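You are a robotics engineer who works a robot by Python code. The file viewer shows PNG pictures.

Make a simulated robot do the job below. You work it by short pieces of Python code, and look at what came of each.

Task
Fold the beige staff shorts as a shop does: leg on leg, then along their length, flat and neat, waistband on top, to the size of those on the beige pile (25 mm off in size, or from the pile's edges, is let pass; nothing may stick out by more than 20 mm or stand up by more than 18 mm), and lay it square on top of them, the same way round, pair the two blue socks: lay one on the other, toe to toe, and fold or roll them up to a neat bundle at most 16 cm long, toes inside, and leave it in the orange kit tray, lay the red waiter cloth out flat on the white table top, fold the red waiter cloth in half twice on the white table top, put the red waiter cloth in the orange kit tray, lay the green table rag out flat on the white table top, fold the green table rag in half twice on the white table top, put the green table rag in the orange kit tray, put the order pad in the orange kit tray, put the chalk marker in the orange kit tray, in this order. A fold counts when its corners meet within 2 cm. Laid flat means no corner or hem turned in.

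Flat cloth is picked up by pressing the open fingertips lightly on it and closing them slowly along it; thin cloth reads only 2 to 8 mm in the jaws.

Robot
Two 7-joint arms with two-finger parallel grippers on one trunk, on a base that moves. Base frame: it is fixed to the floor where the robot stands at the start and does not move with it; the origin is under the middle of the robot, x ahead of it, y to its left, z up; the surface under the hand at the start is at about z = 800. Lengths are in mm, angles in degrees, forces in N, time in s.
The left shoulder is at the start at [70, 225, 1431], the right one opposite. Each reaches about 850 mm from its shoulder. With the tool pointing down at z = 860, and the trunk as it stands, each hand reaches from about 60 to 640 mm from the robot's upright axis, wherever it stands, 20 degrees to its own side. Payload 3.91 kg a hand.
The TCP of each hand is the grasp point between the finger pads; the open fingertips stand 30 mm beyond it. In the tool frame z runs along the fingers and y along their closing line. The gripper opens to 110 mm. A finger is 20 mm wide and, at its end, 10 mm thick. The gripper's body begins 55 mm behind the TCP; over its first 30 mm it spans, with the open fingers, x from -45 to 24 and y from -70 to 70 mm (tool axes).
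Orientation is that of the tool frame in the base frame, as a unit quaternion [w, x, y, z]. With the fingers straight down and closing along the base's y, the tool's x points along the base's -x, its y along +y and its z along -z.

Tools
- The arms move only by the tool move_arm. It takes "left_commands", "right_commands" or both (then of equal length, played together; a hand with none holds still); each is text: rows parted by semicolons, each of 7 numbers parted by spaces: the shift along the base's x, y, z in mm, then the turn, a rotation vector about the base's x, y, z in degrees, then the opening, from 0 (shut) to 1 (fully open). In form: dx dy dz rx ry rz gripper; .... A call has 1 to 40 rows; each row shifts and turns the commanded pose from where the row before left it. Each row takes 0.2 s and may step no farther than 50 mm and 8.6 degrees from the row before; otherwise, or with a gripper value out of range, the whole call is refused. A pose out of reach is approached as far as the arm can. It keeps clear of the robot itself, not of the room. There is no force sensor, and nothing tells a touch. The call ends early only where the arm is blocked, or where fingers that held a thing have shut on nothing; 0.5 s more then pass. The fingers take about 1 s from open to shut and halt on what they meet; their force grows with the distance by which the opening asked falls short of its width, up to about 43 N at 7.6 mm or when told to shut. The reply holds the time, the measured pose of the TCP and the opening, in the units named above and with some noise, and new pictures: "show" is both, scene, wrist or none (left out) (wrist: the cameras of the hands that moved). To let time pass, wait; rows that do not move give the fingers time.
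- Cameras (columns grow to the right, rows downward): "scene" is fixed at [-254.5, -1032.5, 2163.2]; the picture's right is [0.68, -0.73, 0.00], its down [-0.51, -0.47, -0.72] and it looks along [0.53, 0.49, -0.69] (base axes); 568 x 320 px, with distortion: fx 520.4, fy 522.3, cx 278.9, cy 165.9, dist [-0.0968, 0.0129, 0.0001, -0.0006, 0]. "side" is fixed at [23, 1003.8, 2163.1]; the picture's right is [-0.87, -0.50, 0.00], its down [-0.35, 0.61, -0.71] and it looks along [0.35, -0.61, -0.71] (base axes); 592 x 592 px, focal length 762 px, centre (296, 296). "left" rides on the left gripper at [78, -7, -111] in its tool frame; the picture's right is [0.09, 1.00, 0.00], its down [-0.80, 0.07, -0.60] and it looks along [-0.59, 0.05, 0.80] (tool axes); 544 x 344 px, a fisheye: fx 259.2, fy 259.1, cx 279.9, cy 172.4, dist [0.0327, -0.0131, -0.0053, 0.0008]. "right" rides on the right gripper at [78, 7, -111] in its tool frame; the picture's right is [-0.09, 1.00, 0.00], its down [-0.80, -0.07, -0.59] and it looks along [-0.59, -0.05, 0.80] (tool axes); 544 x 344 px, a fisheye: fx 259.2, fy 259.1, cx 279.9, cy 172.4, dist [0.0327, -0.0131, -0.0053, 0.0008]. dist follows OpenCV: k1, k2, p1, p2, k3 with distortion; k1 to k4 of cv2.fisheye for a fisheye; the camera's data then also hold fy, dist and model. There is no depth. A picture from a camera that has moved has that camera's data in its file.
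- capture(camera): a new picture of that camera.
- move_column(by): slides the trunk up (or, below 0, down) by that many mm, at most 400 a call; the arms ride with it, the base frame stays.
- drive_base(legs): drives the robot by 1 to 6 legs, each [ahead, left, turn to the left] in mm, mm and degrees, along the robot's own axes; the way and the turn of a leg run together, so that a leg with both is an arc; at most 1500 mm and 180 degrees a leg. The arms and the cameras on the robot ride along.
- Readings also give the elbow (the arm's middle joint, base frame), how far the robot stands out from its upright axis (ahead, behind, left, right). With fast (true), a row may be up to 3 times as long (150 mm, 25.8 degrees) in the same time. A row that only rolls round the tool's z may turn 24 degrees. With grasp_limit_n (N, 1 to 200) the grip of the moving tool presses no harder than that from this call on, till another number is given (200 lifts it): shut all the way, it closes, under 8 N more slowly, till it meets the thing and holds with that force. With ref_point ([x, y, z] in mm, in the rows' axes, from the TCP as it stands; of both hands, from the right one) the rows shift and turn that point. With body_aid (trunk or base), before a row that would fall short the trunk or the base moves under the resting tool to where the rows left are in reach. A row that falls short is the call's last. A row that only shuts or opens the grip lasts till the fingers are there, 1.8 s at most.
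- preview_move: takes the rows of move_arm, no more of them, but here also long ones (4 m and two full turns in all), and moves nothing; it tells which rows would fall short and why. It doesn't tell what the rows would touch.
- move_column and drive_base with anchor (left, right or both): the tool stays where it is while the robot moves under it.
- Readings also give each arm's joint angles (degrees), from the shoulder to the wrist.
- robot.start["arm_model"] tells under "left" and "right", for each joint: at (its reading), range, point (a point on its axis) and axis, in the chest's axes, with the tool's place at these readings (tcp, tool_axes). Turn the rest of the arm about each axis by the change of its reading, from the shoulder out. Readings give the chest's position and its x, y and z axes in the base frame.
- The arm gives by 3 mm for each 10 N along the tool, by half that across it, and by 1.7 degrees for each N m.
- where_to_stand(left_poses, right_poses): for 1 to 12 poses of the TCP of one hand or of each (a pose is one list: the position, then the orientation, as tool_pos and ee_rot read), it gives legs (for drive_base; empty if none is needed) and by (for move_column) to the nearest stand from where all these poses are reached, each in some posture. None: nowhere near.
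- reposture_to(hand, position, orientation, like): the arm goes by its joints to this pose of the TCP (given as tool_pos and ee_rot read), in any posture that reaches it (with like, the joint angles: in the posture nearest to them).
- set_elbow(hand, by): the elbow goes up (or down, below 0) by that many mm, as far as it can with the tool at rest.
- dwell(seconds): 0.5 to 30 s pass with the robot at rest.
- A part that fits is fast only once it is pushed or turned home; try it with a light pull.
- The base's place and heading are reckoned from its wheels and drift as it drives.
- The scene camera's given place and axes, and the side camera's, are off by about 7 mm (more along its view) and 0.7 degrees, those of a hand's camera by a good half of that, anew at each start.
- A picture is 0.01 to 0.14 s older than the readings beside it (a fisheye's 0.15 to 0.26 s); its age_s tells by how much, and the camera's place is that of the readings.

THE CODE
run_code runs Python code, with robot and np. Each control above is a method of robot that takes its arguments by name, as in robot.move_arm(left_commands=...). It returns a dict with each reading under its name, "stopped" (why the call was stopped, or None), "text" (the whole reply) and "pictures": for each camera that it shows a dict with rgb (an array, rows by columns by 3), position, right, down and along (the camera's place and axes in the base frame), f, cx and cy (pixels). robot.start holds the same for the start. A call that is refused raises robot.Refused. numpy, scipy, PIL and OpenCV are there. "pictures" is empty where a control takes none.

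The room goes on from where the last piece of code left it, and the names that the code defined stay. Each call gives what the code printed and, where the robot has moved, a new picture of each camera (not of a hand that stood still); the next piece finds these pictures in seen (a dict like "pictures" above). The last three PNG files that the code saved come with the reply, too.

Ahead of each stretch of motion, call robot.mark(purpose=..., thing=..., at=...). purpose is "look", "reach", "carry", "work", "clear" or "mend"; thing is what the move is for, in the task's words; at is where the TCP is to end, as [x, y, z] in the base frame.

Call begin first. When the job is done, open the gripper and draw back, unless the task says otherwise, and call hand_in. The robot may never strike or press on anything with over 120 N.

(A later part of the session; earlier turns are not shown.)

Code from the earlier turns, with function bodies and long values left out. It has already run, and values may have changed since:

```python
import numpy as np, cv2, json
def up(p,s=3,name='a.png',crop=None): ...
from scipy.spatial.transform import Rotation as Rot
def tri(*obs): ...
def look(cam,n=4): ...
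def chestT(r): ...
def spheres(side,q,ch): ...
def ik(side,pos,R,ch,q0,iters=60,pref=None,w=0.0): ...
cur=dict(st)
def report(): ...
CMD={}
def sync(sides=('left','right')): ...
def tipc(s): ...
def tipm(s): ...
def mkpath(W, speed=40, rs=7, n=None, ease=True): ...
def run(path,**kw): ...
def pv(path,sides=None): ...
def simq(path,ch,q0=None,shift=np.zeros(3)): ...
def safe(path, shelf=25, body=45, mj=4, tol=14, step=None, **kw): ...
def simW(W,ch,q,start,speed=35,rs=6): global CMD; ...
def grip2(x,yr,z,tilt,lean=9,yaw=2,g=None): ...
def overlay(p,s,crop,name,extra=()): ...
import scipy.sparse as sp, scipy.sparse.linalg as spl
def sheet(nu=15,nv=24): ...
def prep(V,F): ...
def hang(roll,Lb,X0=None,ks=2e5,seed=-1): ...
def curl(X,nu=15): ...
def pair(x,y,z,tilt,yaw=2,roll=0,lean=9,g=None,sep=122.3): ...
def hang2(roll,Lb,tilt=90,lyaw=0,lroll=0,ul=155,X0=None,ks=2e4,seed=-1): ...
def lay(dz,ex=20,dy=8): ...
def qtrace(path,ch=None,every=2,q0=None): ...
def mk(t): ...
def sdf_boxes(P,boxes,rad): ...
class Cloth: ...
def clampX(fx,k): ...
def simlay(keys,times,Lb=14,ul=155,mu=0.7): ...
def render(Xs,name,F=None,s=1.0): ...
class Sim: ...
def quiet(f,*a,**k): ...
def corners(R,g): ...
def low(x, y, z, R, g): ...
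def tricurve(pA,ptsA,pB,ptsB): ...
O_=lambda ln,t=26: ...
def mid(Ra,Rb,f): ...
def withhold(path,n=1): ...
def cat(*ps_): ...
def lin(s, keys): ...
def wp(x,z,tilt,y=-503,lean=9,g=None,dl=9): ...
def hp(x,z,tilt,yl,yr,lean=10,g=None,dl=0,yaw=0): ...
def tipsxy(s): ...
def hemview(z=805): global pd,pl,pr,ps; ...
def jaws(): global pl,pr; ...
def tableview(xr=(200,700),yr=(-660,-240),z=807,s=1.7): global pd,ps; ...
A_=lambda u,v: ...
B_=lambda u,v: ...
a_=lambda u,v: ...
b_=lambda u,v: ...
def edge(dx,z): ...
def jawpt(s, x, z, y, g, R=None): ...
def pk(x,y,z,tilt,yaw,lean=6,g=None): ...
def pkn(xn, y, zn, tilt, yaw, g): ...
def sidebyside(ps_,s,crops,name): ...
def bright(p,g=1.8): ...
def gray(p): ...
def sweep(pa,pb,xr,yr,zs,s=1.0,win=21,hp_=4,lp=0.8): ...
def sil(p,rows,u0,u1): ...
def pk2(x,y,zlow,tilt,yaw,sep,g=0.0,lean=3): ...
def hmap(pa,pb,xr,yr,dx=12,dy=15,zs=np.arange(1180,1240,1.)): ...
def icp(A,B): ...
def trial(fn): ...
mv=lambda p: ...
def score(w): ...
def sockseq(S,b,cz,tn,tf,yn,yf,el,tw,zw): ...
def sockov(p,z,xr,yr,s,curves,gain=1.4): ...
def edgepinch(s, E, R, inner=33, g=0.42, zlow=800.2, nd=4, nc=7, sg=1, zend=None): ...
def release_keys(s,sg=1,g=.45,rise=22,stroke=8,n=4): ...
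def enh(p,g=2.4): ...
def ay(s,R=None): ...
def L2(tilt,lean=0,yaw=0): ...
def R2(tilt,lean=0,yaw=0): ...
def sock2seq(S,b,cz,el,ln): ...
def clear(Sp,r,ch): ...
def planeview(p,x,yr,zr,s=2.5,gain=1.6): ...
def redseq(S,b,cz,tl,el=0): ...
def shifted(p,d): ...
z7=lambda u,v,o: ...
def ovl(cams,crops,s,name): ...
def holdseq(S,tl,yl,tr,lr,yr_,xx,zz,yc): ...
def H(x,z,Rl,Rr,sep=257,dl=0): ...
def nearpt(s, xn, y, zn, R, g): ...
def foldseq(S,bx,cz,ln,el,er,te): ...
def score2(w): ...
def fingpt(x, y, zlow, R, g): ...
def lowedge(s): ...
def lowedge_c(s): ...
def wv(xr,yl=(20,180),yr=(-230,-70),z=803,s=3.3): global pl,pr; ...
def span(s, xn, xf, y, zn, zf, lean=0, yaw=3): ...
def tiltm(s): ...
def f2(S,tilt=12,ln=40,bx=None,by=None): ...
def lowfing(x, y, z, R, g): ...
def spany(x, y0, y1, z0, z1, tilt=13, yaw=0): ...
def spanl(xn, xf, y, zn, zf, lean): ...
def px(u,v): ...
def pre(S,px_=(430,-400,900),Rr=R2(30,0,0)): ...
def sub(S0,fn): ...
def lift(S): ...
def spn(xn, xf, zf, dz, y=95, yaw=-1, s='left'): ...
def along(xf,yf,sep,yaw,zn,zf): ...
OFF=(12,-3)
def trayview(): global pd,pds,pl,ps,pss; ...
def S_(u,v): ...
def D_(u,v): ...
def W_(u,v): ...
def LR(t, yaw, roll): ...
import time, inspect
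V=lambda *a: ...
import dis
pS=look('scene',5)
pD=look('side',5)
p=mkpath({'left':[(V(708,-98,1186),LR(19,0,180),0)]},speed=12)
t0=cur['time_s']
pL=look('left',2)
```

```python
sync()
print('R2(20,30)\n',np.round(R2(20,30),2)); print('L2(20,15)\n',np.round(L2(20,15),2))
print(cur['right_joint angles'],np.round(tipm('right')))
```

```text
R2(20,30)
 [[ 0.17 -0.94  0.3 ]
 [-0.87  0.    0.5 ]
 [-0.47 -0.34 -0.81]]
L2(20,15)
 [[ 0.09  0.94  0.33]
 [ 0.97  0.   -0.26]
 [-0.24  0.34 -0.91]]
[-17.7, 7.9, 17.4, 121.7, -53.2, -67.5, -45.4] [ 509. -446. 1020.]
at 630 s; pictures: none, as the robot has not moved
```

```python
for by in (-166,-130):
    def plan(S):
        S.arms({'left':[(V(735,-98,1250),LR(15,0,180),0),(V(765,-95,1335),LR(20,0,180),0)]},'lift')
        S.arms({'left':[(V(768,-92,1345),LR(22,0,-120),0),(V(768,-92,1345),LR(22,0,-60),0),(V(768,-92,1345),LR(20,0,0),0)]},'roll')
        if by!=-166: S.drive(67,by,anchor=('left',))
        S.arms({'right':[(V(500,-400,1200),R2(32,15),.45),(V(600,-300,1370),R2(28,30),.45),(V(738,-178,1385),R2(20,32),.45)]},'appr')
        S.arms({'right':[(V(752,-145,1335),R2(20,32),.45)]},'in')
        S.arms({'left':[(V(760,-32,1340),L2(20,14),0)]},'slide')
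        S.arms({'left':[(V(815,-34,1310),L2(20,15),0)],'right':[(V(815,-150,1310),R2(20,20),0)]},'fwd')
        S.arms({'left':[(V(745,-34,1215),L2(17,15),0)],'right':[(V(745,-150,1215),R2(17,20),0)]},'d3')
        S.arms({'left':[(V(702,-34,1172),L2(20,15),0)],'right':[(V(702,-150,1172),R2(20,20),0)]},'d4')
    w,log=trial(plan); print(by,w)
    for l in log: print(l)
```

```text
-166 {'shelf': 9, 'table': 99, 'body': -20, 'mj': 0, 'err': 60, 'gap': 20}
('lift', {'left': ([37, 99, 97, 72], 4, 0, [65, -11, -12, 64, 2, -110, 104])}, 310)
('roll', {'left': ([176, 99, 93, 98], 0, 0, [76, -16, 16, 46, -66, -115, -22])}, 308)
('appr', {'right': ([72, 99, 119, -20], 0, 60, [65, -23, 8, 69, 28, -112, -106])}, 48)
('in', {'right': ([164, 99, 107, 79], 0, 2, [76, -23, 2, 44, 84, -106, -156])}, 20)
('slide', {'left': ([176, 99, 95, 94], 0, 0, [66, -17, 27, 67, -43, -115, -57])}, 107)
('fwd', {'left': ([170, 99, 46, 98], 2, 0, [72, -8, 20, 46, -40, -99, -57]), 'right': ([147, 99, 45, 82], 0, 11, [74, -19, 11, 40, -12, -90, -70])}, 87)
('d3', {'left': ([63, 99, 56, 75], 6, 0, [52, -16, 26, 70, -49, -107, -55]), 'right': ([55, 99, 55, 55], 0, 0, [49, -22, 5, 66, -16, -96, -67])}, 92)
('d4', {'left': ([11, 99, 120, 41], 2, 0, [39, -21, 26, 84, -55, -106, -55]), 'right': ([9, 99, 119, 24], 0, 0, [34, -22, 0, 81, -19, -95, -66])}, 87)
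-130 {'shelf': 9, 'table': 99, 'body': -19, 'mj': 0, 'err': 60, 'gap': 15}
('lift', {'left': ([37, 99, 97, 72], 4, 0, [65, -11, -12, 64, 2, -110, 104])}, 310)
('roll', {'left': ([176, 99, 93, 98], 0, 0, [76, -16, 16, 46, -66, -115, -22])}, 308)
('drive', {'left': ([191, 99, 94, 99], 0, 0, [78, -17, 11, 42, -63, -110, -20]), 'right': ([73, 99, 378, 83], 22, 0, [-18, 8, 17, 122, -53, -68, -45])}, 307)
('appr', {'right': ([73, 99, 119, -19], 0, 60, [65, -23, 16, 73, 12, -114, -97])}, 46)
('in', {'right': ([164, 99, 105, 75], 0, 0, [62, -23, 8, 67, 33, -107, -114])}, 15)
('slide', {'left': ([181, 99, 95, 91], 0, 0, [68, -20, 29, 62, -53, -115, -45])}, 98)
('fwd', {'left': ([173, 99, 46, 96], 3, 0, [74, -8, 18, 40, -48, -96, -45]), 'right': ([147, 99, 45, 79], 0, 0, [74, -20, 9, 41, 29, -92, -109])}, 93)
('d3', {'left': ([63, 99, 56, 76], 5, 0, [54, -18, 26, 65, -61, -106, -40]), 'right': ([55, 99, 55, 62], 2, 0, [50, -20, -4, 66, 37, -99, -113])}, 80)
('d4', {'left': ([11, 99, 120, 42], 0, 0, [42, -23, 26, 80, -68, -106, -39]), 'right': ([9, 99, 119, 33], 3, 0, [36, -19, -10, 81, 40, -97, -115])}, 79)
at 630 s; pictures: none, as the robot has not moved
```

```python
import io,contextlib
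f=io.StringIO()
with contextlib.redirect_stdout(f): dis.dis(simq)
s_=f.getvalue(); print(len(s_))
ch=chestT(cur); print(ch)
q0=np.array(cur['left_joint angles'])
print(ik('left',np.array(cur['left_tool_pos']),CMD['left'][1],ch,q0))
print(CMD['left'][0],tipc('left'))
sp=spheres('left',q0,ch); print(type(sp),len(sp)); print(clear(*sp,ch))
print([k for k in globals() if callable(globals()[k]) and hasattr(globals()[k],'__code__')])
```

```text
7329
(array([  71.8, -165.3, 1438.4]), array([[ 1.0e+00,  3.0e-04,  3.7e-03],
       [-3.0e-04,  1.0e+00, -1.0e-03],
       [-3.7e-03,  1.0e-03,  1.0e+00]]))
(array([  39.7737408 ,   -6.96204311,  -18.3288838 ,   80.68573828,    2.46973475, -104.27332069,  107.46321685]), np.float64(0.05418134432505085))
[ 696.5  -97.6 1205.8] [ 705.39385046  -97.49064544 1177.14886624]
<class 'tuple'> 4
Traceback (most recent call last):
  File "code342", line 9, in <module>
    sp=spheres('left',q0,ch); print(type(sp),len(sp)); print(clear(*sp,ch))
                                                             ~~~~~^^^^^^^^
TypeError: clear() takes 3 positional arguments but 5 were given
at 630 s; pictures: none, as the robot has not moved
```

```python
print([np.shape(x) for x in sp])
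RNG=np.array(robot.start['arm_model']['left']['range'])
print(robot.start['arm_model']['right']['range'])
def mjf(q): return float(np.min(np.minimum(q-RNG[:,0],RNG[:,1]-q)))
rs=np.random.RandomState(0)
def postures(side,tip,R,ch,n=60):
    out=[]
    for i in range(n):
        q0=RNG[:,0]+(RNG[:,1]-RNG[:,0])*(0.1+0.8*rs.rand(7))
        q,e=ik(side,tip-30*R[:,2],R,ch,q0)
        if e<1:
            sp=spheres(side,q,ch); c=clear(sp[0],sp[1],ch)
            out.append((mjf(q),q,c))
    return out
def fam(out):
    res={}
    for m,q,c in out:
        k=('up' if q[5]>0 else 'down')
        sc=min(m,c[3]/3)
        if k not in res or sc>res[k][0]: res[k]=(sc,round(m),np.round(q).astype(int).tolist(),np.round(c).astype(int).tolist())
    return {k:v[1:] for k,v in res.items()}
def chat(x,y,z=1438.4): return (np.array([x+4.5,y+.6,z]),ch[1])
for bx in (67,):
  for (x,z,t) in [(765,1345,20),(815,1310,20),(745,1215,17),(702,1172,20)]:
    for ln in (15,30):
        print(bx,x,z,t,ln,fam(postures('right',V(x,-150,z),R2(t,ln),chat(bx,-91))))
```

```text
[(14, 3), (14,), (3,), (3, 3)]
[[-66.0, 170.0], [-23.0, 147.0], [-147.0, 147.0], [2.0, 144.0], [-84.0, 84.0], [-115.0, 115.0], [-172.0, 172.0]]
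Traceback (most recent call last):
  File "code343", line 26, in <module>
    print(bx,x,z,t,ln,fam(postures('right',V(x,-150,z),R2(t,ln),chat(bx,-91))))
                      ~~~^^^^^^^^^^^^^^^^^^^^^^^^^^^^^^^^^^^^^^^^^^^^^^^^^^^^^
  File "code343", line 19, in fam
    sc=min(m,c[3]/3)
ValueError: The truth value of an array with more than one element is ambiguous. Use a.any() or a.all()
at 630 s; pictures: none, as the robot has not moved
```

```python
c=clear(sp[0],sp[1],ch); print([np.shape(x) for x in c],[np.round(np.min(x)) for x in c]); print(np.round(c[0]))
def postures(side,tip,R,ch,n=60):
    out=[]
    for i in range(n):
        q0=RNG[:,0]+(RNG[:,1]-RNG[:,0])*(0.1+0.8*rs.rand(7))
        q,e=ik(side,tip-30*R[:,2],R,ch,q0)
        if e<1:
            sp=spheres(side,q,ch); c=[float(np.min(x)) for x in clear(sp[0],sp[1],ch)]
            out.append((mjf(q),q,c))
    return out
for bx in (67,):
  for (x,z,t) in [(765,1345,20),(815,1310,20),(745,1215,17),(702,1172,20)]:
    for ln in (15,30):
        print(bx,x,z,t,ln,fam(postures('right',V(x,-150,z),R2(t,ln),chat(bx,-91))))
```

```text
[(14,), (14,), (14,), (14,)] [np.float64(24.0), np.float64(99.0), np.float64(155.0), np.float64(68.0)]
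[466. 402. 317. 204. 171. 124. 100. 101. 132.  84.  24.  77.  75.  53.]
67 765 1345 20 15 {'down': (7, [64, -16, 1, 66, 8, -108, -88], [180, 99, 97, 91]), 'up': (10, [113, 11, -102, 47, -74, 22, 39], [184, 99, 97, 99])}
67 765 1345 20 30 {'up': (32, [116, 21, -112, 59, -52, 37, 49], [176, 99, 93, 99]), 'down': (5, [66, -18, 9, 63, 37, -109, -119], [176, 99, 93, 91])}
67 815 1310 20 15 {'down': (9, [71, -14, 10, 47, -17, -96, -70], [150, 99, 47, 99]), 'up': (20, [110, -3, -127, 26, -59, 45, 43], [150, 99, 47, 99])}
67 815 1310 20 30 {'down': (17, [79, -6, 27, 27, -60, -85, -39], [141, 99, 43, 99]), 'up': (30, [107, 8, -115, 33, -54, 45, 39], [141, 99, 43, 99])}
67 745 1215 17 15 {'up': (30, [108, 16, -116, 64, -54, 22, 54], [59, 99, 110, 99]), 'down': (9, [51, -14, -10, 67, 45, -102, -118], [59, 99, 110, 75])}
67 745 1215 17 30 {'up': (34, [100, 27, -105, 66, -50, 24, 45], [50, 99, 108, 99]), 'down': (9, [80, 23, -63, 56, -75, -2, 23], [50, 99, 108, 99])}
67 702 1172 20 15 {'down': (22, [94, 28, -96, 79, -62, -2, 49], [11, 99, 160, 99]), 'up': (26, [109, 23, -121, 83, -46, 11, 62], [11, 99, 160, 99])}
67 702 1172 20 30 {'down': (18, [73, 34, -67, 77, -66, -4, 30], [3, 99, 157, 99]), 'up': (35, [101, 35, -112, 83, -39, 15, 51], [3, 99, 157, 99])}
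at 630 s; pictures: none, as the robot has not moved
```

```python
def plan(S):
    S.arms({'left':[(V(745,-96,1250),LR(17,0,180),0),(V(795,-92,1330),LR(22,0,180),0)],
            'right':[(V(500,-430,1130),R2(42,15),.45),(V(520,-380,1260),R2(50,30),.45)]},'lift')
    S.arms({'left':[(V(798,-91,1340),LR(23,0,-120),0),(V(798,-91,1340),LR(23,0,-60),0),(V(798,-91,1340),LR(22,0,0),0)]},'roll')
    S.elbow('right',1480)
    S.arms({'right':[(V(640,-280,1350),R2(34,32),.45),(V(768,-178,1380),R2(22,32),.45)]},'appr')
    S.arms({'right':[(V(782,-145,1330),R2(22,32),.45)]},'in')
    S.arms({'left':[(V(795,-32,1335),L2(22,12),0)]},'slide')
    S.arms({'left':[(V(820,-34,1305),L2(20,12),0)],'right':[(V(820,-150,1305),R2(20,20),0)]},'fwd')
    S.arms({'left':[(V(745,-34,1215),L2(19,12),0)],'right':[(V(745,-150,1215),R2(19,20),0)]},'d3')
    S.arms({'left':[(V(702,-34,1174),L2(20,12),0)],'right':[(V(702,-150,1174),R2(20,20),0)]},'d4')
w,log=trial(plan); print(w)
for l in log: print(l)
```

```text
Traceback (most recent call last):
  File "code345", line 2, in plan
    S.arms({'left':[(V(745,-96,1250),LR(17,0,180),0),(V(795,-92,1330),LR(22,0,180),0)],
    ~~~~~~^^^^^^^^^^^^^^^^^^^^^^^^^^^^^^^^^^^^^^^^^^^^^^^^^^^^^^^^^^^^^^^^^^^^^^^^^^^^^
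  File "code92", line 7, in arms
    o,q,st_=simW(W,s.ch(),s.q,{k:s.st[k] for k in W}); s.q.update(q); s.st.update(st_); s.rep(tag,o)
                   ~~~~^^
  File "code92", line 5, in ch
    def ch(s): return chat(s.b,s.z)
                      ~~~~^^^^^^^^^
  File "code343", line 22, in chat
    def chat(x,y,z=1438.4): return (np.array([x+4.5,y+.6,z]),ch[1])
                                              ~^~~~
TypeError: can only concatenate list (not "float") to list
at 630 s; pictures: none, as the robot has not moved
```

```python
S=Sim(); print(S.b,S.z)
CT0=np.array([[1,0,.0037],[0,1,-.001],[-.0037,.001,1.]])
def chat(b,z):
    Rz_=Rot.from_euler('z',b[2],degrees=True).as_matrix()
    return (np.array([b[0],b[1],z])+Rz_@np.array([4.5,.6,0]),Rz_@CT0)
print(chat(S.b,S.z),chestT(cur))
w,log=trial(plan); print(w)
for l in log: print(l)
```

```text
[67.2, -165.9, -0.3] 1438.4
(array([  71.70307989, -165.32357006, 1438.4       ]), array([[ 0.99998629,  0.00523596,  0.00369471],
       [-0.00523596,  0.99998629, -0.00101936],
       [-0.0037    ,  0.001     ,  1.        ]])) (array([  71.8, -165.3, 1438.4]), array([[ 1.0e+00,  3.0e-04,  3.7e-03],
       [-3.0e-04,  1.0e+00, -1.0e-03],
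       [-3.7e-03,  1.0e-03,  1.0e+00]]))
limit [-66.6  75.7  66.  140.1 -36.8  -2.3  19. ] 1407.167081280755
{'shelf': 14, 'table': 99, 'body': 51, 'mj': 0, 'err': 115, 'gap': 61}
('lift', {'left': ([34, 99, 71, 72], 7, 0, [68, -11, -11, 56, 1, -103, 104]), 'right': ([76, 99, 381, 63], 0, 0, [-2, 39, 29, 137, -84, -14, 9])}, 310)
('roll', {'left': ([178, 99, 67, 99], 11, 0, [86, -8, 1, 27, -71, -94, -12])}, 310)
('appr', {'right': ([180, 99, 133, 99], 0, 49, [-66, 147, 77, 78, -44, 23, 56])}, 63)
('in', {'right': ([145, 99, 133, 99], 0, 72, [-66, 147, 68, 83, -31, 19, 61])}, 61)
('slide', {'left': ([185, 99, 69, 99], 0, 0, [82, -4, 23, 32, -84, -100, -14])}, 137)
('fwd', {'left': ([171, 99, 41, 99], 4, 0, [82, 0, 10, 26, -64, -87, -30]), 'right': ([130, 99, 132, 99], 0, 115, [-66, 147, 67, 83, -33, 13, 59])}, 156)
('d3', {'left': ([60, 99, 52, 86], 0, 0, [59, -17, 36, 60, -84, -113, -25]), 'right': ([64, 99, 137, 99], 0, 109, [-66, 147, 59, 93, -30, 9, 64])}, 141)
('d4', {'left': ([14, 99, 124, 51], 0, 0, [46, -23, 34, 78, -78, -112, -35]), 'right': ([34, 99, 180, 99], 0, 84, [-66, 147, 55, 99, -28, 5, 66])}, 137)
at 630 s; pictures: none, as the robot has not moved
```

```python
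CH=chestT(cur)
def jline(side,qa,qb,n=12,CH=None):
    CH=CH or chestT(cur)
    for u in np.linspace(0,1,n):
        q=qa+(qb-qa)*u; s4=spheres(side,q,CH); c_=[int(np.min(x)) for x in clear(s4[0],s4[1],CH)]
        print(round(u,2),np.round(s4[2]).astype(int),np.round(s4[3][:,2],2),c_,np.round(s4[0][3]).astype(int))
qa=np.array(cur['right_joint angles'])
for tip,R in [(V(560,-330,1380),R2(25,32))]:
    o=postures('right',tip,R,CH,80)
    o=sorted([x for x in o if x[1][5]>-30],key=lambda x:np.abs(x[1]-qa).sum())
    for m,q,c_ in o[:8]: print(round(m),np.round(q).astype(int),np.round(c_))
    o2=[x for x in o if x[0]>18]; qb=o2[0][1]; print('pick',np.round(qb))
    jline('right',qa,qb)
```

```text
25 [-18 120  37 119 -42  32  62] [273.  99. 308.  99.]
25 [-18 120  36 119 -42  32  62] [273.  99. 308.  99.]
25 [-19 119  38 119 -43  32  61] [273.  99. 308.  99.]
26 [-24 116  45 118 -48  31  59] [273.  99. 308.  99.]
26 [-25 116  47 118 -49  30  59] [273.  99. 308.  99.]
25 [-14 122  31 119 -38  33  63] [273.  99. 308.  99.]
24 [-13 123  29 119 -36  33  64] [273.  99. 308.  99.]
21 [-10 126  24 119 -31  34  66] [273.  99. 308.  99.]
pick [-18. 120.  37. 119. -42.  32.  62.]
0.0 [ 490 -445 1048] [ 0.5  -0.   -0.87] [73, 99, 378, 83] [  65 -436 1150]
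0.09 [ 513 -483 1074] [ 0.6  -0.03 -0.8 ] [61, 99, 366, 99] [  69 -488 1163]
0.18 [ 536 -513 1108] [ 0.68 -0.02 -0.73] [56, 99, 353, 99] [  75 -537 1184]
0.27 [ 557 -532 1149] [ 0.75  0.01 -0.66] [62, 99, 341, 99] [  84 -581 1213]
0.36 [ 576 -540 1194] [ 0.8   0.06 -0.59] [69, 99, 324, 99] [  95 -619 1250]
0.45 [ 590 -535 1240] [ 0.83  0.14 -0.54] [102, 99, 310, 99] [ 108 -650 1292]
0.55 [ 600 -520 1284] [ 0.82  0.24 -0.52] [129, 99, 300, 99] [ 123 -672 1338]
0.64 [ 604 -494 1324] [ 0.79  0.34 -0.52] [162, 99, 296, 99] [ 139 -685 1388]
0.73 [ 600 -461 1356] [ 0.72  0.43 -0.55] [196, 99, 297, 99] [ 155 -689 1439]
0.82 [ 590 -424 1381] [ 0.62  0.5  -0.6 ] [229, 99, 297, 99] [ 171 -684 1490]
0.91 [ 573 -384 1396] [ 0.5   0.53 -0.68] [257, 99, 300, 99] [ 186 -668 1539]
1.0 [ 549 -346 1403] [ 0.36  0.53 -0.77] [272, 99, 307, 99] [ 201 -644 1584]
at 630 s; pictures: none, as the robot has not moved
```

```python
for tip,R in [(V(700,-230,1400),R2(25,32))]:
    o=postures('right',tip,R,CH,120)
    o=sorted([x for x in o if x[1][5]>-30 and x[1][0]>50],key=lambda x:np.abs(x[1]-qa).sum())
    for m,q,c_ in o[:30:3]: print(round(m),np.round(q).astype(int),np.round(c_))
    o2=[x for x in o if x[0]>22]; qb=o2[0][1]; print('pick',np.round(qb))
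    jline('right',qa,qb)
```

```text
0 [ 95  31 -60  74 -84   4  38] [233.  99. 168.  99.]
0 [ 95  31 -60  74 -84   4  38] [233.  99. 168.  99.]
0 [ 95  31 -60  74 -84   4  38] [233.  99. 168.  99.]
0 [ 95  31 -60  74 -84   4  38] [233.  99. 168.  99.]
0 [ 95  31 -60  74 -84   4  38] [233.  99. 168.  99.]
0 [ 95  31 -60  74 -84   4  38] [233.  99. 168.  99.]
0 [ 96  31 -60  74 -84   4  38] [233.  99. 168.  99.]
0 [ 96  31 -60  74 -84   4  38] [233.  99. 168.  99.]
3 [ 98  32 -65  75 -81   7  39] [233.  99. 168.  99.]
5 [100  33 -69  76 -79  10  40] [233.  99. 168.  99.]
pick [117.  36. -97.  81. -61.  24.  50.]
0.0 [ 490 -445 1048] [ 0.5  -0.   -0.87] [73, 99, 378, 83] [  65 -436 1150]
0.09 [ 568 -358 1105] [ 0.65  0.21 -0.73] [24, 99, 319, 90] [ 128 -446 1143]
0.18 [ 614 -274 1170] [ 0.7   0.41 -0.59] [29, 99, 283, 97] [ 191 -456 1150]
0.27 [ 631 -200 1229] [ 0.66  0.58 -0.48] [31, 99, 265, 99] [ 250 -466 1171]
0.36 [ 631 -141 1273] [ 0.57  0.7  -0.42] [55, 99, 263, 99] [ 302 -475 1202]
0.45 [ 623 -100 1300] [ 0.47  0.78 -0.42] [75, 99, 253, 99] [ 344 -485 1244]
0.55 [ 618  -79 1314] [ 0.38  0.8  -0.46] [91, 99, 246, 99] [ 377 -495 1292]
0.64 [ 621  -79 1322] [ 0.32  0.78 -0.54] [102, 99, 237, 99] [ 398 -506 1345]
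0.73 [ 633  -99 1331] [ 0.29  0.73 -0.62] [115, 99, 225, 99] [ 406 -517 1401]
0.82 [ 652 -136 1348] [ 0.29  0.66 -0.69] [137, 99, 207, 99] [ 403 -528 1455]
0.91 [ 673 -186 1379] [ 0.32  0.59 -0.74] [175, 99, 184, 99] [ 388 -539 1506]
1.0 [ 689 -246 1423] [ 0.36  0.53 -0.77] [233, 99, 167, 99] [ 364 -551 1551]
at 630 s; pictures: none, as the robot has not moved
```

```python
def plan(S):
    S.arms({'left':[(V(745,-96,1250),LR(17,0,180),0),(V(795,-92,1330),LR(22,0,180),0)],
            'right':[(V(540,-440,1150),R2(44,5),.45),(V(640,-410,1290),R2(55,15),.45)]},'lift')
    S.arms({'left':[(V(798,-91,1340),LR(23,0,-120),0),(V(798,-91,1340),LR(23,0,-60),0),(V(798,-91,1340),LR(22,0,0),0)],
            'right':[(V(690,-385,1320),R2(55,20),.45),(V(730,-360,1340),R2(52,25),.45),(V(755,-330,1350),R2(50,30),.45)]},'roll')
    S.elbow('right',1480)
    S.arms({'right':[(V(765,-240,1385),R2(32,32),.45),(V(768,-178,1380),R2(22,32),.45)]},'appr')
    S.arms({'right':[(V(782,-145,1330),R2(22,32),.45)]},'in')
    S.arms({'left':[(V(795,-32,1335),L2(22,3),0)]},'slide')
    S.arms({'left':[(V(820,-34,1305),L2(20,3),0)],'right':[(V(820,-150,1305),R2(20,20),0)]},'fwd')
    S.arms({'left':[(V(745,-34,1215),L2(19,3),0)],'right':[(V(745,-150,1215),R2(19,20),0)]},'d3')
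    S.arms({'left':[(V(702,-34,1174),L2(20,3),0)],'right':[(V(702,-150,1174),R2(20,20),0)]},'d4')
w,log=trial(plan); print(w)
for l in log: print(l)
```

```text
{'shelf': 15, 'table': 99, 'body': 51, 'mj': 0, 'err': 60, 'gap': 18}
('lift', {'left': ([31, 99, 71, 71], 7, 0, [68, -11, -11, 56, 1, -103, 104]), 'right': ([71, 99, 283, 51], 0, 0, [23, 37, 8, 120, -83, -39, 6])}, 244)
('roll', {'left': ([178, 99, 67, 99], 11, 0, [86, -8, 1, 27, -71, -94, -12]), 'right': ([140, 99, 161, 99], 0, 0, [56, 26, -8, 83, -83, -33, -2])}, 195)
('appr', {'right': ([200, 99, 93, 99], 19, 0, [111, 15, -96, 49, -64, 29, 40])}, 49)
('in', {'right': ([156, 99, 79, 99], 20, 0, [106, 10, -97, 45, -59, 27, 41])}, 18)
('slide', {'left': ([185, 99, 69, 99], 0, 0, [85, -3, 11, 29, -84, -98, -8])}, 86)
('fwd', {'left': ([172, 99, 42, 99], 4, 0, [85, -1, -1, 24, -64, -86, -25]), 'right': ([142, 99, 40, 89], 8, 0, [104, -14, -137, 13, -48, 56, 54])}, 66)
('d3', {'left': ([61, 99, 53, 88], 0, 0, [59, -15, 25, 58, -84, -114, -17]), 'right': ([64, 99, 51, 91], 0, 30, [95, -13, -63, 2, -80, -10, 8])}, 53)
('d4', {'left': ([15, 99, 124, 54], 0, 0, [45, -20, 25, 76, -83, -115, -23]), 'right': ([34, 99, 91, 99], 0, 60, [92, -13, -63, 2, -83, -11, 8])}, 68)
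at 630 s; pictures: none, as the robot has not moved
```

```python
W1={'left':[(V(742,-96,1250),LR(17,0,180),0),(V(785,-92,1330),LR(23,0,180),0)],
    'right':[(V(545,-440,1130),R2(48,3),.45),(V(650,-410,1275),R2(62,10),.45)]}
W2={'left':[(V(787,-91,1340),LR(24,0,-120),0),(V(787,-91,1340),LR(24,0,-60),0),(V(787,-91,1340),LR(23,0,0),0)],
    'right':[(V(695,-385,1305),R2(62,15),.45),(V(730,-360,1325),R2(60,20),.45),(V(755,-330,1335),R2(57,25),.45)]}
def plan(S):
    S.arms(W1,'lift'); S.arms(W2,'roll')
    S.elbow('right',1490)
    S.arms({'right':[(V(760,-240,1380),R2(35,32),.45),(V(757,-178,1380),R2(23,32),.45)]},'appr')
    S.arms({'right':[(V(771,-145,1330),R2(23,32),.45)]},'in')
    S.arms({'left':[(V(785,-32,1335),L2(23,0),0)]},'slide')
    S.arms({'left':[(V(808,-34,1305),L2(21,0),0)],'right':[(V(808,-150,1305),R2(21,20),0)]},'fwd')
    S.arms({'left':[(V(735,-34,1215),L2(20,0),0)],'right':[(V(735,-150,1215),R2(20,20),0)]},'d3')
    S.arms({'left':[(V(686,-34,1174),L2(21,0),0)],'right':[(V(686,-150,1174),R2(21,20),0)]},'d4')
w,log=trial(plan); print(w)
for l in log: print(l)
p1=mkpath({k:W1[k]+W2[k] for k in W1},speed=30)
print(len(p1['left']),pv(p1))
```

```text
{'shelf': 13, 'table': 99, 'body': 43, 'mj': 0, 'err': 0, 'gap': 19}
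('lift', {'left': ([33, 99, 83, 71], 7, 0, [65, -10, -12, 61, 2, -105, 104]), 'right': ([71, 99, 277, 72], 5, 0, [16, 7, 22, 122, -76, -59, -27])}, 244)
('roll', {'left': ([173, 99, 81, 99], 9, 0, [81, -11, 8, 36, -74, -104, -11]), 'right': ([112, 99, 166, 84], 0, 0, [45, 7, 12, 90, -83, -56, -21])}, 187)
('appr', {'right': ([174, 99, 106, 99], 26, 0, [114, 19, -102, 59, -57, 30, 48])}, 47)
('in', {'right': ([155, 99, 92, 99], 27, 0, [109, 14, -103, 55, -53, 27, 49])}, 19)
('slide', {'left': ([180, 99, 81, 99], 1, 0, [79, -9, 21, 40, -83, -112, -12])}, 83)
('fwd', {'left': ([164, 99, 56, 99], 2, 0, [81, -3, 2, 31, -70, -93, -19]), 'right': ([141, 99, 54, 94], 15, 0, [108, -8, -121, 25, -57, 41, 46])}, 47)
('d3', {'left': ([57, 99, 66, 79], 0, 0, [54, -16, 21, 65, -80, -115, -20]), 'right': ([52, 99, 65, 99], 20, 0, [101, 14, -102, 64, -57, 11, 52])}, 57)
('d4', {'left': ([16, 99, 137, 43], 0, 0, [40, -20, 19, 83, -78, -115, -26]), 'right': ([13, 99, 136, 99], 27, 0, [97, 21, -102, 81, -54, 1, 58])}, 56)
3 every row is in reach
at 630 s; pictures: scene, side
```

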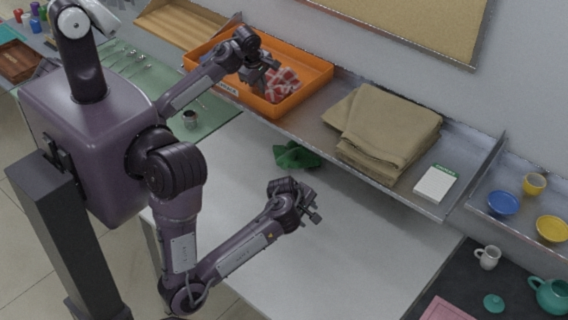

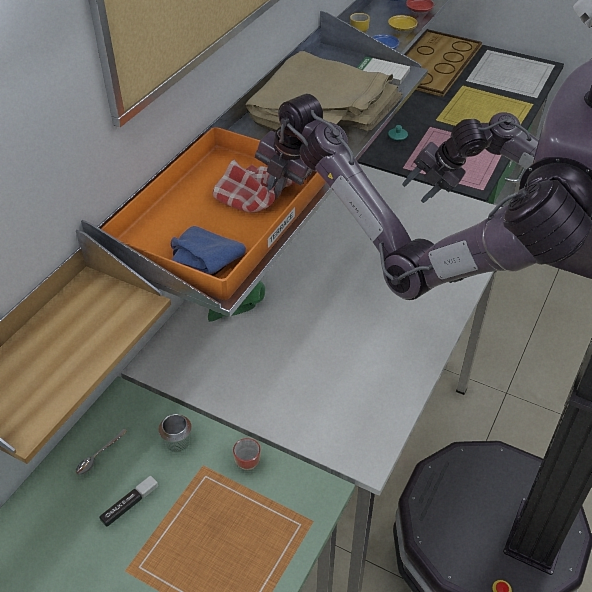

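```python
robot.mark(purpose='mend',thing='red waiter cloth',at=[775,-91,1368])
p=mkpath(W1,speed=28)
r=safe(p,shelf=10,mj=2,grasp_limit_n=200)
report()
p=mkpath({'left':W2['left']},speed=30)
print(simq(p,chestT(cur)))
r=safe(p,mj=2,tol=60)
report()
pS=look('scene',4); pD=look('side',4); pL=look('left',2)
sidebyside([pS,pD],9,[(245,5,325,95),(205,95,295,185)],'a.png')
up(pL,3,'b.png',(80,0,440,220))
```

```text
left tip [ 785.1  -92.4 1330.5] err [ 0.1 -0.3  0.5] w 3.6 q [65, -10, -12, 63, 2, -106, 103]
right tip [ 649.8 -408.1 1275.1] err [-0.2  1.9  0. ] w 49.4 q [12, 24, 14, 125, -69, -52, -16]
left shelf,table,wall,body [173, 99, 88, 99] elbow [411.0, 3.0, 1330.0]
right shelf,table,wall,body [115, 99, 282, 99] elbow [214.0, -514.0, 1176.0]
arms 241
{'left': ([173, 99, 81, 99], 9, 0, [80, -11, 9, 37, -74, -104, -12])}
left tip [ 788.9  -91.4 1340.8] err [ 2.  -0.4  0.8] w 3.6 q [89, -8, 0, 24, -86, -93, 3]
left shelf,table,wall,body [188, 99, 84, 99] elbow [434.0, 21.0, 1451.0]
right shelf,table,wall,body [115, 99, 282, 99] elbow [213.0, -514.0, 1176.0]
arms 269
at 641 s; pictures: scene, right, left, side, a.png, b.png
```

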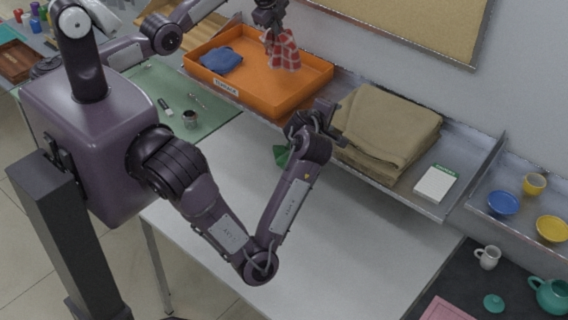

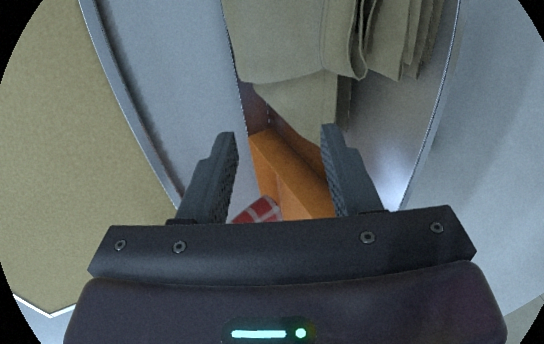

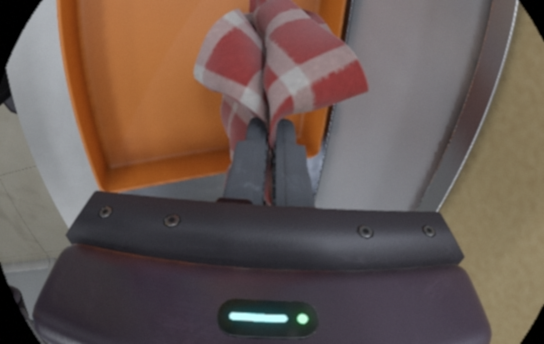

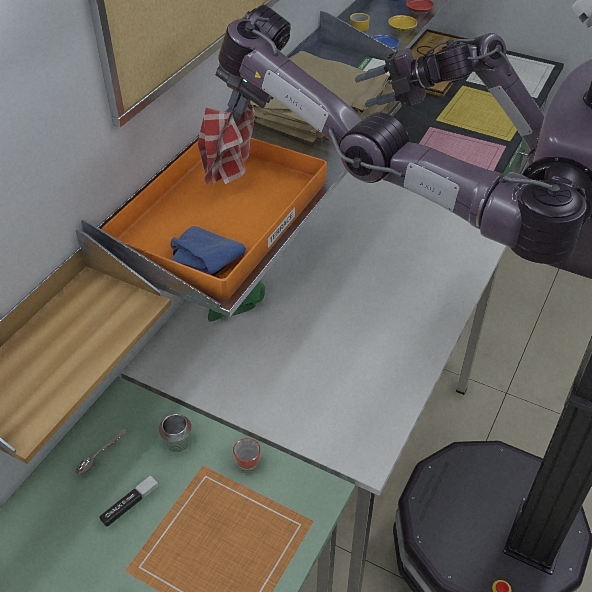

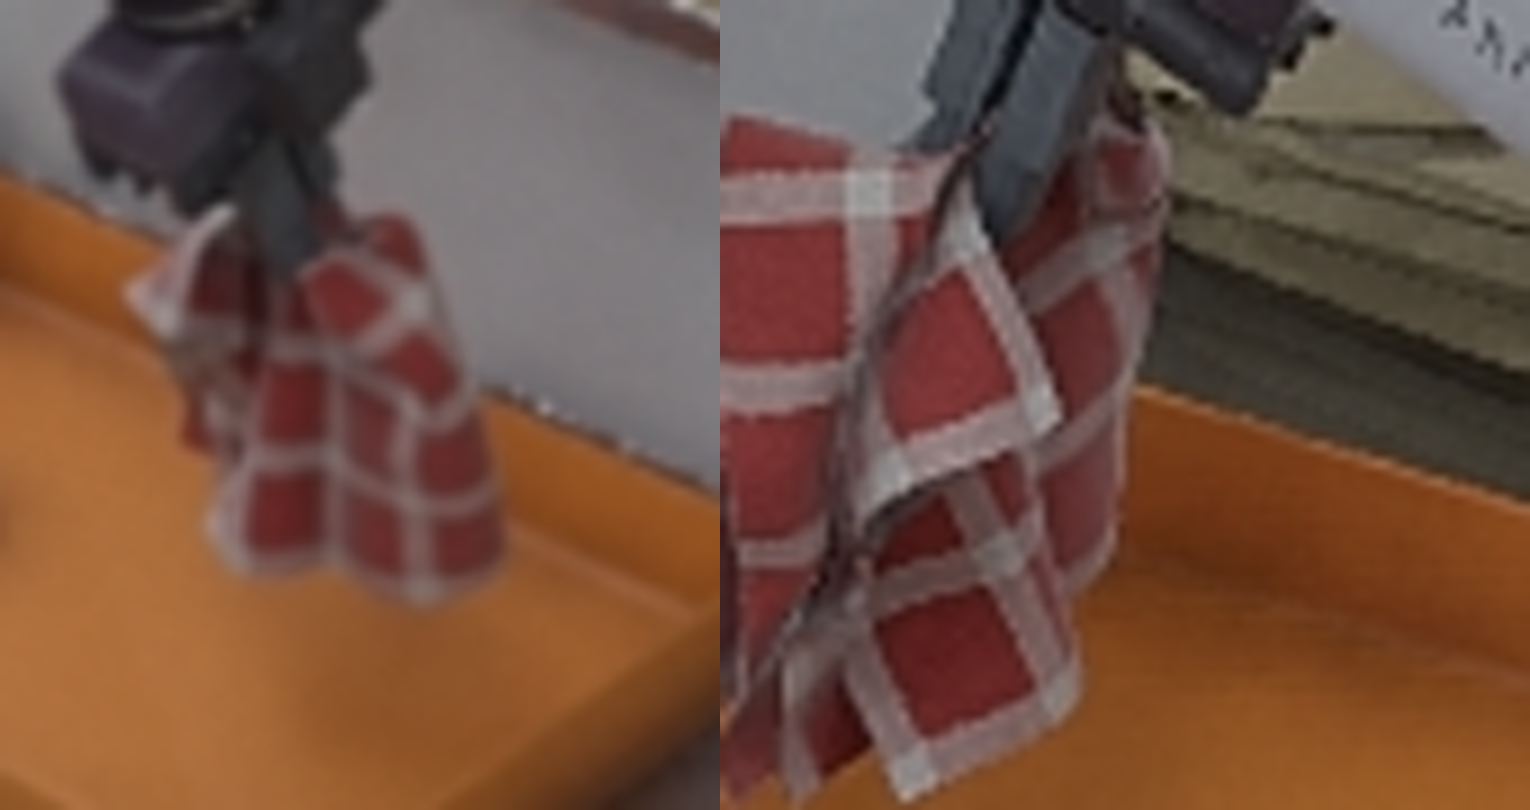

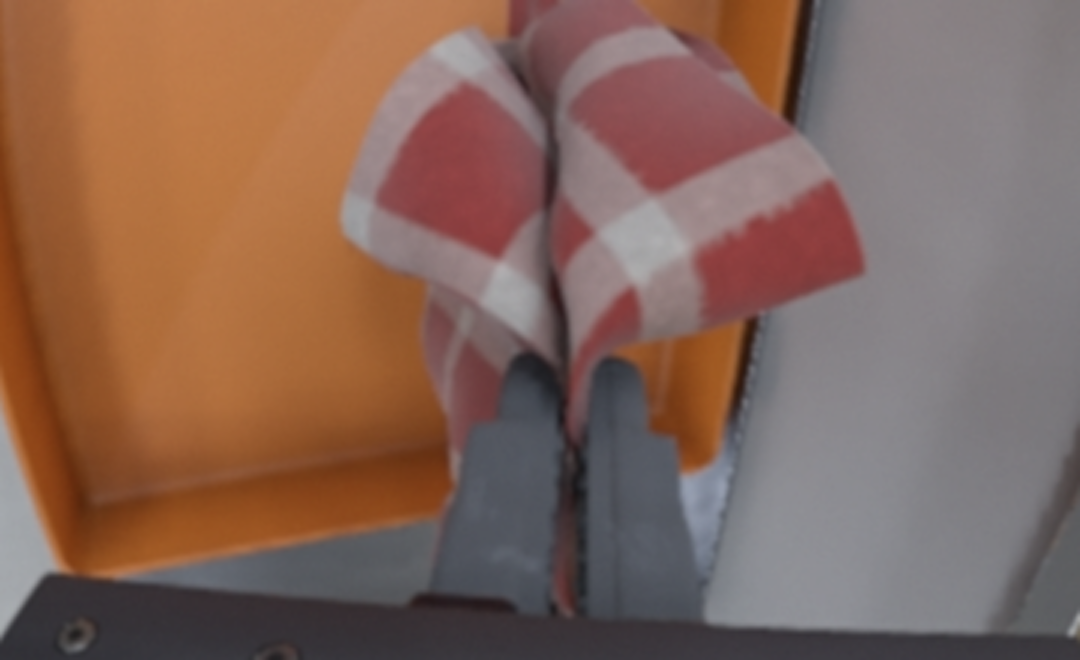

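```python
sS=shifted(pS,OFF); sD=shifted(pD,OFF)
Rl=CMD['left'][1]; tl=tipm('left')
def tf(X): return np.round(Rl.T@(X-tl))
pts={'base corner':tri((pL,195,76.7),(sD,242.6,141.7),(sS,259.2,37.4)),
     'A stripe':tri((pL,233,15),(sD,222.8,149.4)),
     'edge stripe':tri((pL,250,96.7),(sD,232.2,121.1)),
     'top corner':tri((pL,80+865/3,272/3),(sD,206,108))}
for k,(X,e) in pts.items(): print(k,np.round(X),e,'tool',tf(X))
```

```text
base corner [ 746.  -51. 1326.] [9.5, 8.0, 5.7] tool [ 40. -45.  -3.]
A stripe [ 777.  -28. 1301.] [3.3, 3.3] tool [ 63. -27.  32.]
edge stripe [ 776.  -66. 1345.] [3.6, 3.6] tool [ 25. -10.  -9.]
top corner [ 838.  -62. 1358.] [0.2, 0.2] tool [29. 52.  4.]
at 641 s; pictures: none, as the robot has not moved
```

```python
nrm=lambda v: np.asarray(v,float)/np.linalg.norm(v)
def frame(z,y):
    z=nrm(z); y=nrm(y-z*(y@z)); return np.column_stack([np.cross(y,z),y,z])
for roll in (-45,-60,-75):
    Rl2=LR(24,0,roll); tl2=V(775,-91,1350)
    C=tl2+Rl2@V(40,-45,-3); d=Rl2@V(.08,.91,.42); n_=Rl2@V(.76,.22,-.61); tb=Rl2@V(-.64,.38,-.66)
    print(roll,np.round(C),np.round(d,2),np.round(n_,2),np.round(tb,2))
    zz=nrm(V(d[0],d[1],0))*np.cos(np.radians(22))+V(0,0,-np.sin(np.radians(22)))
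    for sg in (1,-1):
        Rr=frame(zz,sg*n_)
        print('  ',sg,'x.tube',round(Rr[:,0]@tb,2),np.round(Rr[:,0],2),fam(postures('right',C+28*zz,Rr,chestT(cur),40)))
```

```text
-45 [ 719.  -95. 1328.] [ 0.71  0.7  -0.14] [-0.6   0.69  0.4 ] [ 0.39 -0.18  0.9 ]
   1 x.tube -0.97 [-0.52  0.04 -0.85] {'down': (35, [50, 12, -34, 89, -45, -35, 79], [66, 99, 174, 99])}
   -1 x.tube 0.97 [ 0.52 -0.04  0.85] {'down': (52, [79, 29, -77, 91, -28, -19, -69], [84, 99, 179, 99])}
-60 [ 722. -110. 1329.] [ 0.52  0.83 -0.23] [-0.75  0.57  0.33] [0.41 0.01 0.91]
   1 x.tube -0.99 [-0.48 -0.12 -0.87] {'down': (40, [65, 26, -53, 84, -44, -7, 86], [64, 99, 149, 99]), 'up': (47, [96, 32, -100, 87, -15, 5, 114], [64, 99, 149, 99])}
   -1 x.tube 0.99 [0.48 0.12 0.87] {'up': (55, [90, 33, -92, 87, -20, 4, -71], [87, 99, 159, 99]), 'down': (52, [78, 31, -73, 85, -32, 0, -82], [87, 99, 159, 99])}
-75 [ 728. -124. 1332.] [ 0.32  0.9  -0.32] [-0.87  0.41  0.28] [0.39 0.2  0.89]
   1 x.tube -0.99 [-0.4  -0.24 -0.88] {'up': (54, [91, 31, -93, 77, -21, 24, 99], [72, 99, 121, 99]), 'down': (14, [60, 11, -25, 65, -70, -8, 57], [73, 99, 121, 99])}
   -1 x.tube 0.99 [0.4  0.24 0.88] {'up': (49, [82, 30, -76, 75, -35, 20, -92], [93, 99, 129, 99]), 'down': (14, [60, 11, -25, 65, -70, -8, -123], [93, 99, 129, 99])}
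at 641 s; pictures: none, as the robot has not moved
```

```python
Rl2=LR(25,0,-45); tl2=V(778,-91,1350)
C=tl2+Rl2@V(40,-45,-3); d=Rl2@V(.08,.91,.42); n_=Rl2@V(.76,.22,-.61)
zz=nrm(V(d[0],d[1],0))*np.cos(np.radians(18))+V(0,0,-np.sin(np.radians(18)))
Rr=frame(zz,n_); print(np.round(Rr,2))
WA={'left':[(V(783,-91,1346),LR(24,0,-22),0),(tl2,Rl2,0)],
    'right':[(V(655,-265,1320),mid(CMD['right'][1],Rr),.42),(C-45*zz,Rr,.38)]}
def plan(S):
    S.arms(WA,'standoff')
    S.arms({'right':[(C+28*zz,Rr,.38)]},'in')
    S.arms({'left':[(V(765,-75,1385),LR(32,5,-35),0)],'right':[(V(725,-110,1375),Rr,0)]},'up')
    S.drive(-70)
    S.arms({'left':[(V(520,-20,1300),L2(45,15),0)],'right':[(V(510,-160,1300),R2(55,45),0)]},'open')
    S.col(-120)
    S.arms({'left':[(V(400,-20,1020),L2(25,12),0)],'right':[(V(400,-235,1020),R2(25,35),0)]},'taut')
    S.arms({'left':[(V(340,25,975),L2(12,15),0)],'right':[(V(340,-245,975),R2(12,30),0)]},'slide')
    S.arms({'left':[(V(470,25,812),L2(5,15),0)],'right':[(V(470,-245,812),R2(5,30),0)]},'lay')
w,log=trial(plan); print(w)
for l in log: print(l)
```

```text
[[-0.48 -0.56  0.68]
 [ 0.08  0.74  0.67]
 [-0.88  0.37 -0.31]]
Traceback (most recent call last):
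  File "code354", line 6, in <module>
    'right':[(V(655,-265,1320),mid(CMD['right'][1],Rr),.42),(C-45*zz,Rr,.38)]}
                               ~~~^^^^^^^^^^^^^^^^^^^^
TypeError: mid() missing 1 required positional argument: 'f'
at 641 s; pictures: none, as the robot has not moved
```

```python
WA={'left':[(V(783,-91,1346),LR(24,0,-22),0),(tl2,Rl2,0)],
    'right':[(V(655,-265,1320),mid(CMD['right'][1],Rr,.55),.42),(C-45*zz,Rr,.38)]}
def plan(S):
    S.arms(WA,'standoff')
    S.arms({'right':[(C+28*zz,Rr,.38)]},'in')
    S.arms({'left':[(V(765,-75,1385),LR(32,5,-35),0)],'right':[(V(725,-110,1375),Rr,0)]},'up')
    S.drive(-70)
    S.arms({'left':[(V(520,-20,1300),L2(45,15),0)],'right':[(V(510,-160,1300),R2(55,45),0)]},'open')
    S.col(-120)
    S.arms({'left':[(V(400,-20,1020),L2(25,12),0)],'right':[(V(400,-235,1020),R2(25,35),0)]},'taut')
    S.arms({'left':[(V(340,25,975),L2(12,15),0)],'right':[(V(340,-245,975),R2(12,30),0)]},'slide')
    S.arms({'left':[(V(470,25,812),L2(5,15),0)],'right':[(V(470,-245,812),R2(5,30),0)]},'lay')
w,log=trial(plan); print(w)
for l in log: print(l)
```

```text
{'shelf': 54, 'table': 66, 'body': -18, 'mj': 0, 'err': 0, 'gap': -5}
('standoff', {'left': ([186, 99, 81, 99], 0, 0, [80, -14, 15, 40, -82, -111, 38]), 'right': ([94, 99, 221, 78], 0, 0, [34, 1, -10, 103, -59, -46, 68])}, 36)
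('in', {'right': ([54, 99, 171, 76], 20, 0, [38, -2, -18, 89, -44, -42, 56])}, 15)
('up', {'left': ([188, 99, 105, 97], 0, 0, [70, -17, 11, 64, -67, -115, 16]), 'right': ([67, 99, 175, 78], 20, 0, [42, -2, -10, 94, -59, -47, 67])}, -5)
('drive', {'left': ([200, 99, 141, 96], 0, 0, [70, -17, 11, 64, -67, -115, 16]), 'right': ([114, 99, 201, 84], 21, 0, [42, -2, -10, 94, -59, -47, 67])}, -5)
('open', {'left': ([186, 99, 268, 4], 0, 0, [25, -23, 11, 119, -20, -100, -88]), 'right': ([168, 99, 326, 87], 20, 0, [36, 25, -21, 110, -63, -28, 0])}, 146)
('col', {'left': ([127, 99, 392, 3], 0, 0, [25, -23, 11, 119, -20, -100, -88]), 'right': ([107, 99, 402, 99], 21, 0, [36, 25, -21, 110, -63, -28, 0])}, 146)
('taut', {'left': ([131, 99, 400, -17], 0, 0, [-2, -21, 6, 128, -23, -102, -82]), 'right': ([113, 99, 407, 99], 4, 0, [21, 36, -19, 117, -79, -27, 25])}, 212)
('slide', {'left': ([174, 99, 479, -18], 0, 0, [-5, -23, 14, 129, -8, -111, -102]), 'right': ([169, 99, 474, 99], 0, 0, [22, 41, -27, 119, -84, -25, 39])}, 262)
('lay', {'left': ([141, 81, 360, -15], 0, 0, [16, -12, 18, 78, -5, -89, -100]), 'right': ([128, 66, 359, 99], 1, 0, [37, 22, -39, 60, -68, -22, 2])}, 257)
at 641 s; pictures: none, as the robot has not moved
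```

```python
def gapinfo(ql,qr,CH):
    a=spheres('left',np.array(ql,float),CH); b=spheres('right',np.array(qr,float),CH)
    D=np.linalg.norm(a[0][:,None]-b[0][None],axis=2)-a[1][:,None]-b[1][None]
    idx=np.dstack(np.unravel_index(np.argsort(D.ravel())[:4],D.shape))[0]
    return [(int(i),int(j),int(D[i,j])) for i,j in idx]
print(gapinfo([80,-14,15,40,-82,-111,38],[38,-2,-18,89,-44,-42,56],chestT(cur)))
print(gapinfo([80,-14,15,40,-82,-111,38],[34,1,-10,103,-59,-46,68],chestT(cur)))
pA=mkpath(WA,speed=30); print(len(pA['left'][0])); print(pv(pA))
```

```text
[(11, 10, 15), (11, 11, 34), (13, 13, 38), (11, 9, 40)]
[(11, 13, 36), (11, 10, 43), (11, 11, 63), (13, 13, 77)]
16
left hand would fall short: row 9, 10, 11, 12, 13, 14 (row 9: the arm would meet the robot's body; short by 1.0 mm and 3.0 degrees; another posture of the arm reaches the last pose; with body_aid the robot looks for a place from w
at 641 s; pictures: scene, side
```

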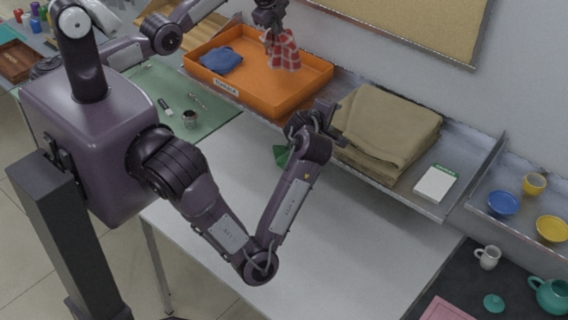

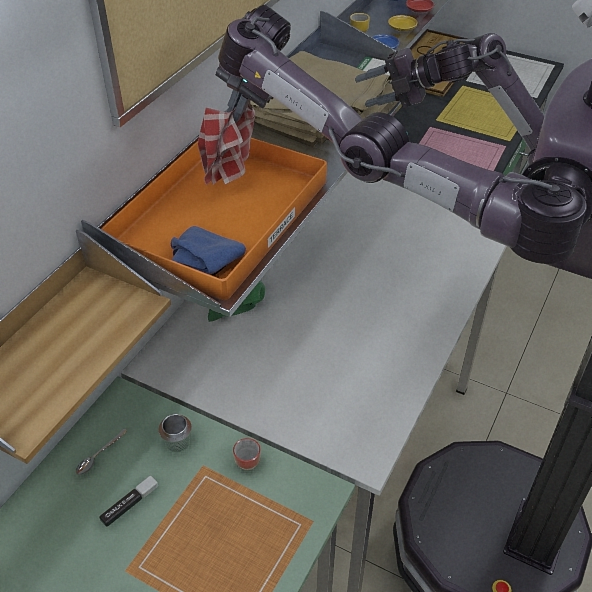

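```python
sync()
for (x,y,z,t) in [(789,-91,1341,23),(789,-85,1345,27),(795,-80,1345,25),(785,-75,1350,30)]:
    pp=mkpath({'left':[(V(x,y,z),LR(t,0,-45),0)]},speed=30)
    print(x,y,z,t,simq(pp,chestT(cur)),str(pv(pp))[:150])
```

```text
789 -91 1341 23 {'left': ([187, 99, 78, 99], 2, 0, [83, -10, 6, 33, -76, -101, 37])} every row is in reach
789 -85 1345 27 {'left': ([187, 99, 79, 99], 0, 0, [80, -10, 7, 39, -82, -102, 41])} left hand would fall short: row 2, 3, 4, 5, 6, 7 (row 2: the arm would meet the robot's body; short by 1.0 mm and 7.0 degrees; another posture of the 
795 -80 1345 25 {'left': ([187, 99, 77, 99], 1, 0, [82, -9, 5, 35, -77, -99, 36])} every row is in reach
785 -75 1350 30 {'left': ([187, 99, 80, 99], 0, 0, [74, -13, 12, 50, -81, -107, 36])} left hand would fall short: row 1, 2, 3, 4, 5, 6, 7 (row 1: the arm would meet the robot's body; short by 1.0 mm and 3.0 degrees; another posture of t
at 641 s; pictures: scene, side
```

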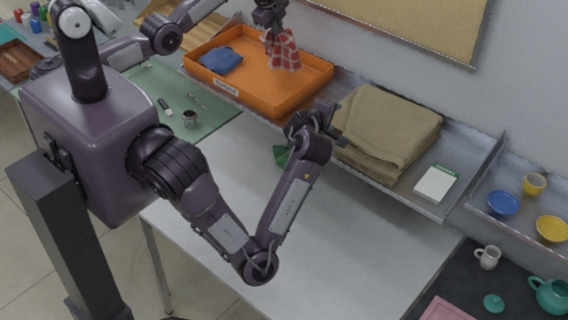

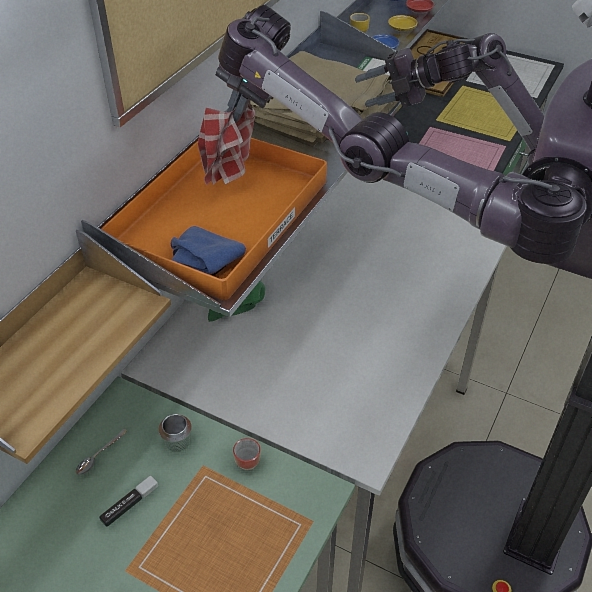

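```python
Rl2=LR(23,0,-45); tl2=V(789,-91,1341)
C=tl2+Rl2@V(40,-45,-3); d=Rl2@V(.08,.91,.42); n_=Rl2@V(.76,.22,-.61)
zz=nrm(V(d[0],d[1],0))*np.cos(np.radians(14))+V(0,0,-np.sin(np.radians(14)))
Rr=frame(zz,n_)
WA={'left':[(tl2,LR(23,0,-22),0),(tl2,Rl2,0)],
    'right':[(V(660,-265,1315),mid(CMD['right'][1],Rr,.55),.42),(C-45*zz,Rr,.40)]}
pA=mkpath(WA,speed=30); print(simq(pA,chestT(cur))); s_=pv(pA); print(s_)
if 'every row' in str(s_):
    robot.mark(purpose='mend',thing='red waiter cloth',at=(C-2*zz).round().tolist())
    r=safe(pA,mj=-5,tol=60)
    report()
    pS=look('scene',4); pD=look('side',4); pL=look('left',2); pR=look('right',2)
    sidebyside([pS,pD],8,[(235,5,325,95),(205,95,305,185)],'a.png')
    sidebyside([pL,pR],2.4,[(110,0,430,230),(110,0,430,230)],'b.png')
```

```text
{'left': ([187, 99, 78, 99], 1, 0, [83, -10, 6, 33, -76, -101, 36]), 'right': ([71, 99, 212, 55], 0, 0, [28, -4, -6, 102, -55, -44, 57])}
every row is in reach
left tip [ 787.8  -91.3 1340.6] err [-1.2 -0.3 -0.4] w 3.6 q [86, -10, 6, 28, -85, -100, 46]
right tip [ 701.1 -126.2 1332.3] err [-0.4 -0.9  1.3] w 43.5 q [32, 10, -17, 104, -49, -36, 70]
left shelf,table,wall,body [194, 99, 91, 99] elbow [433.0, 13.0, 1438.0]
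right shelf,table,wall,body [77, 99, 217, 99] elbow [311.0, -437.0, 1200.0]
arms 46
at 646 s; pictures: scene, right, left, side, a.png, b.png
```

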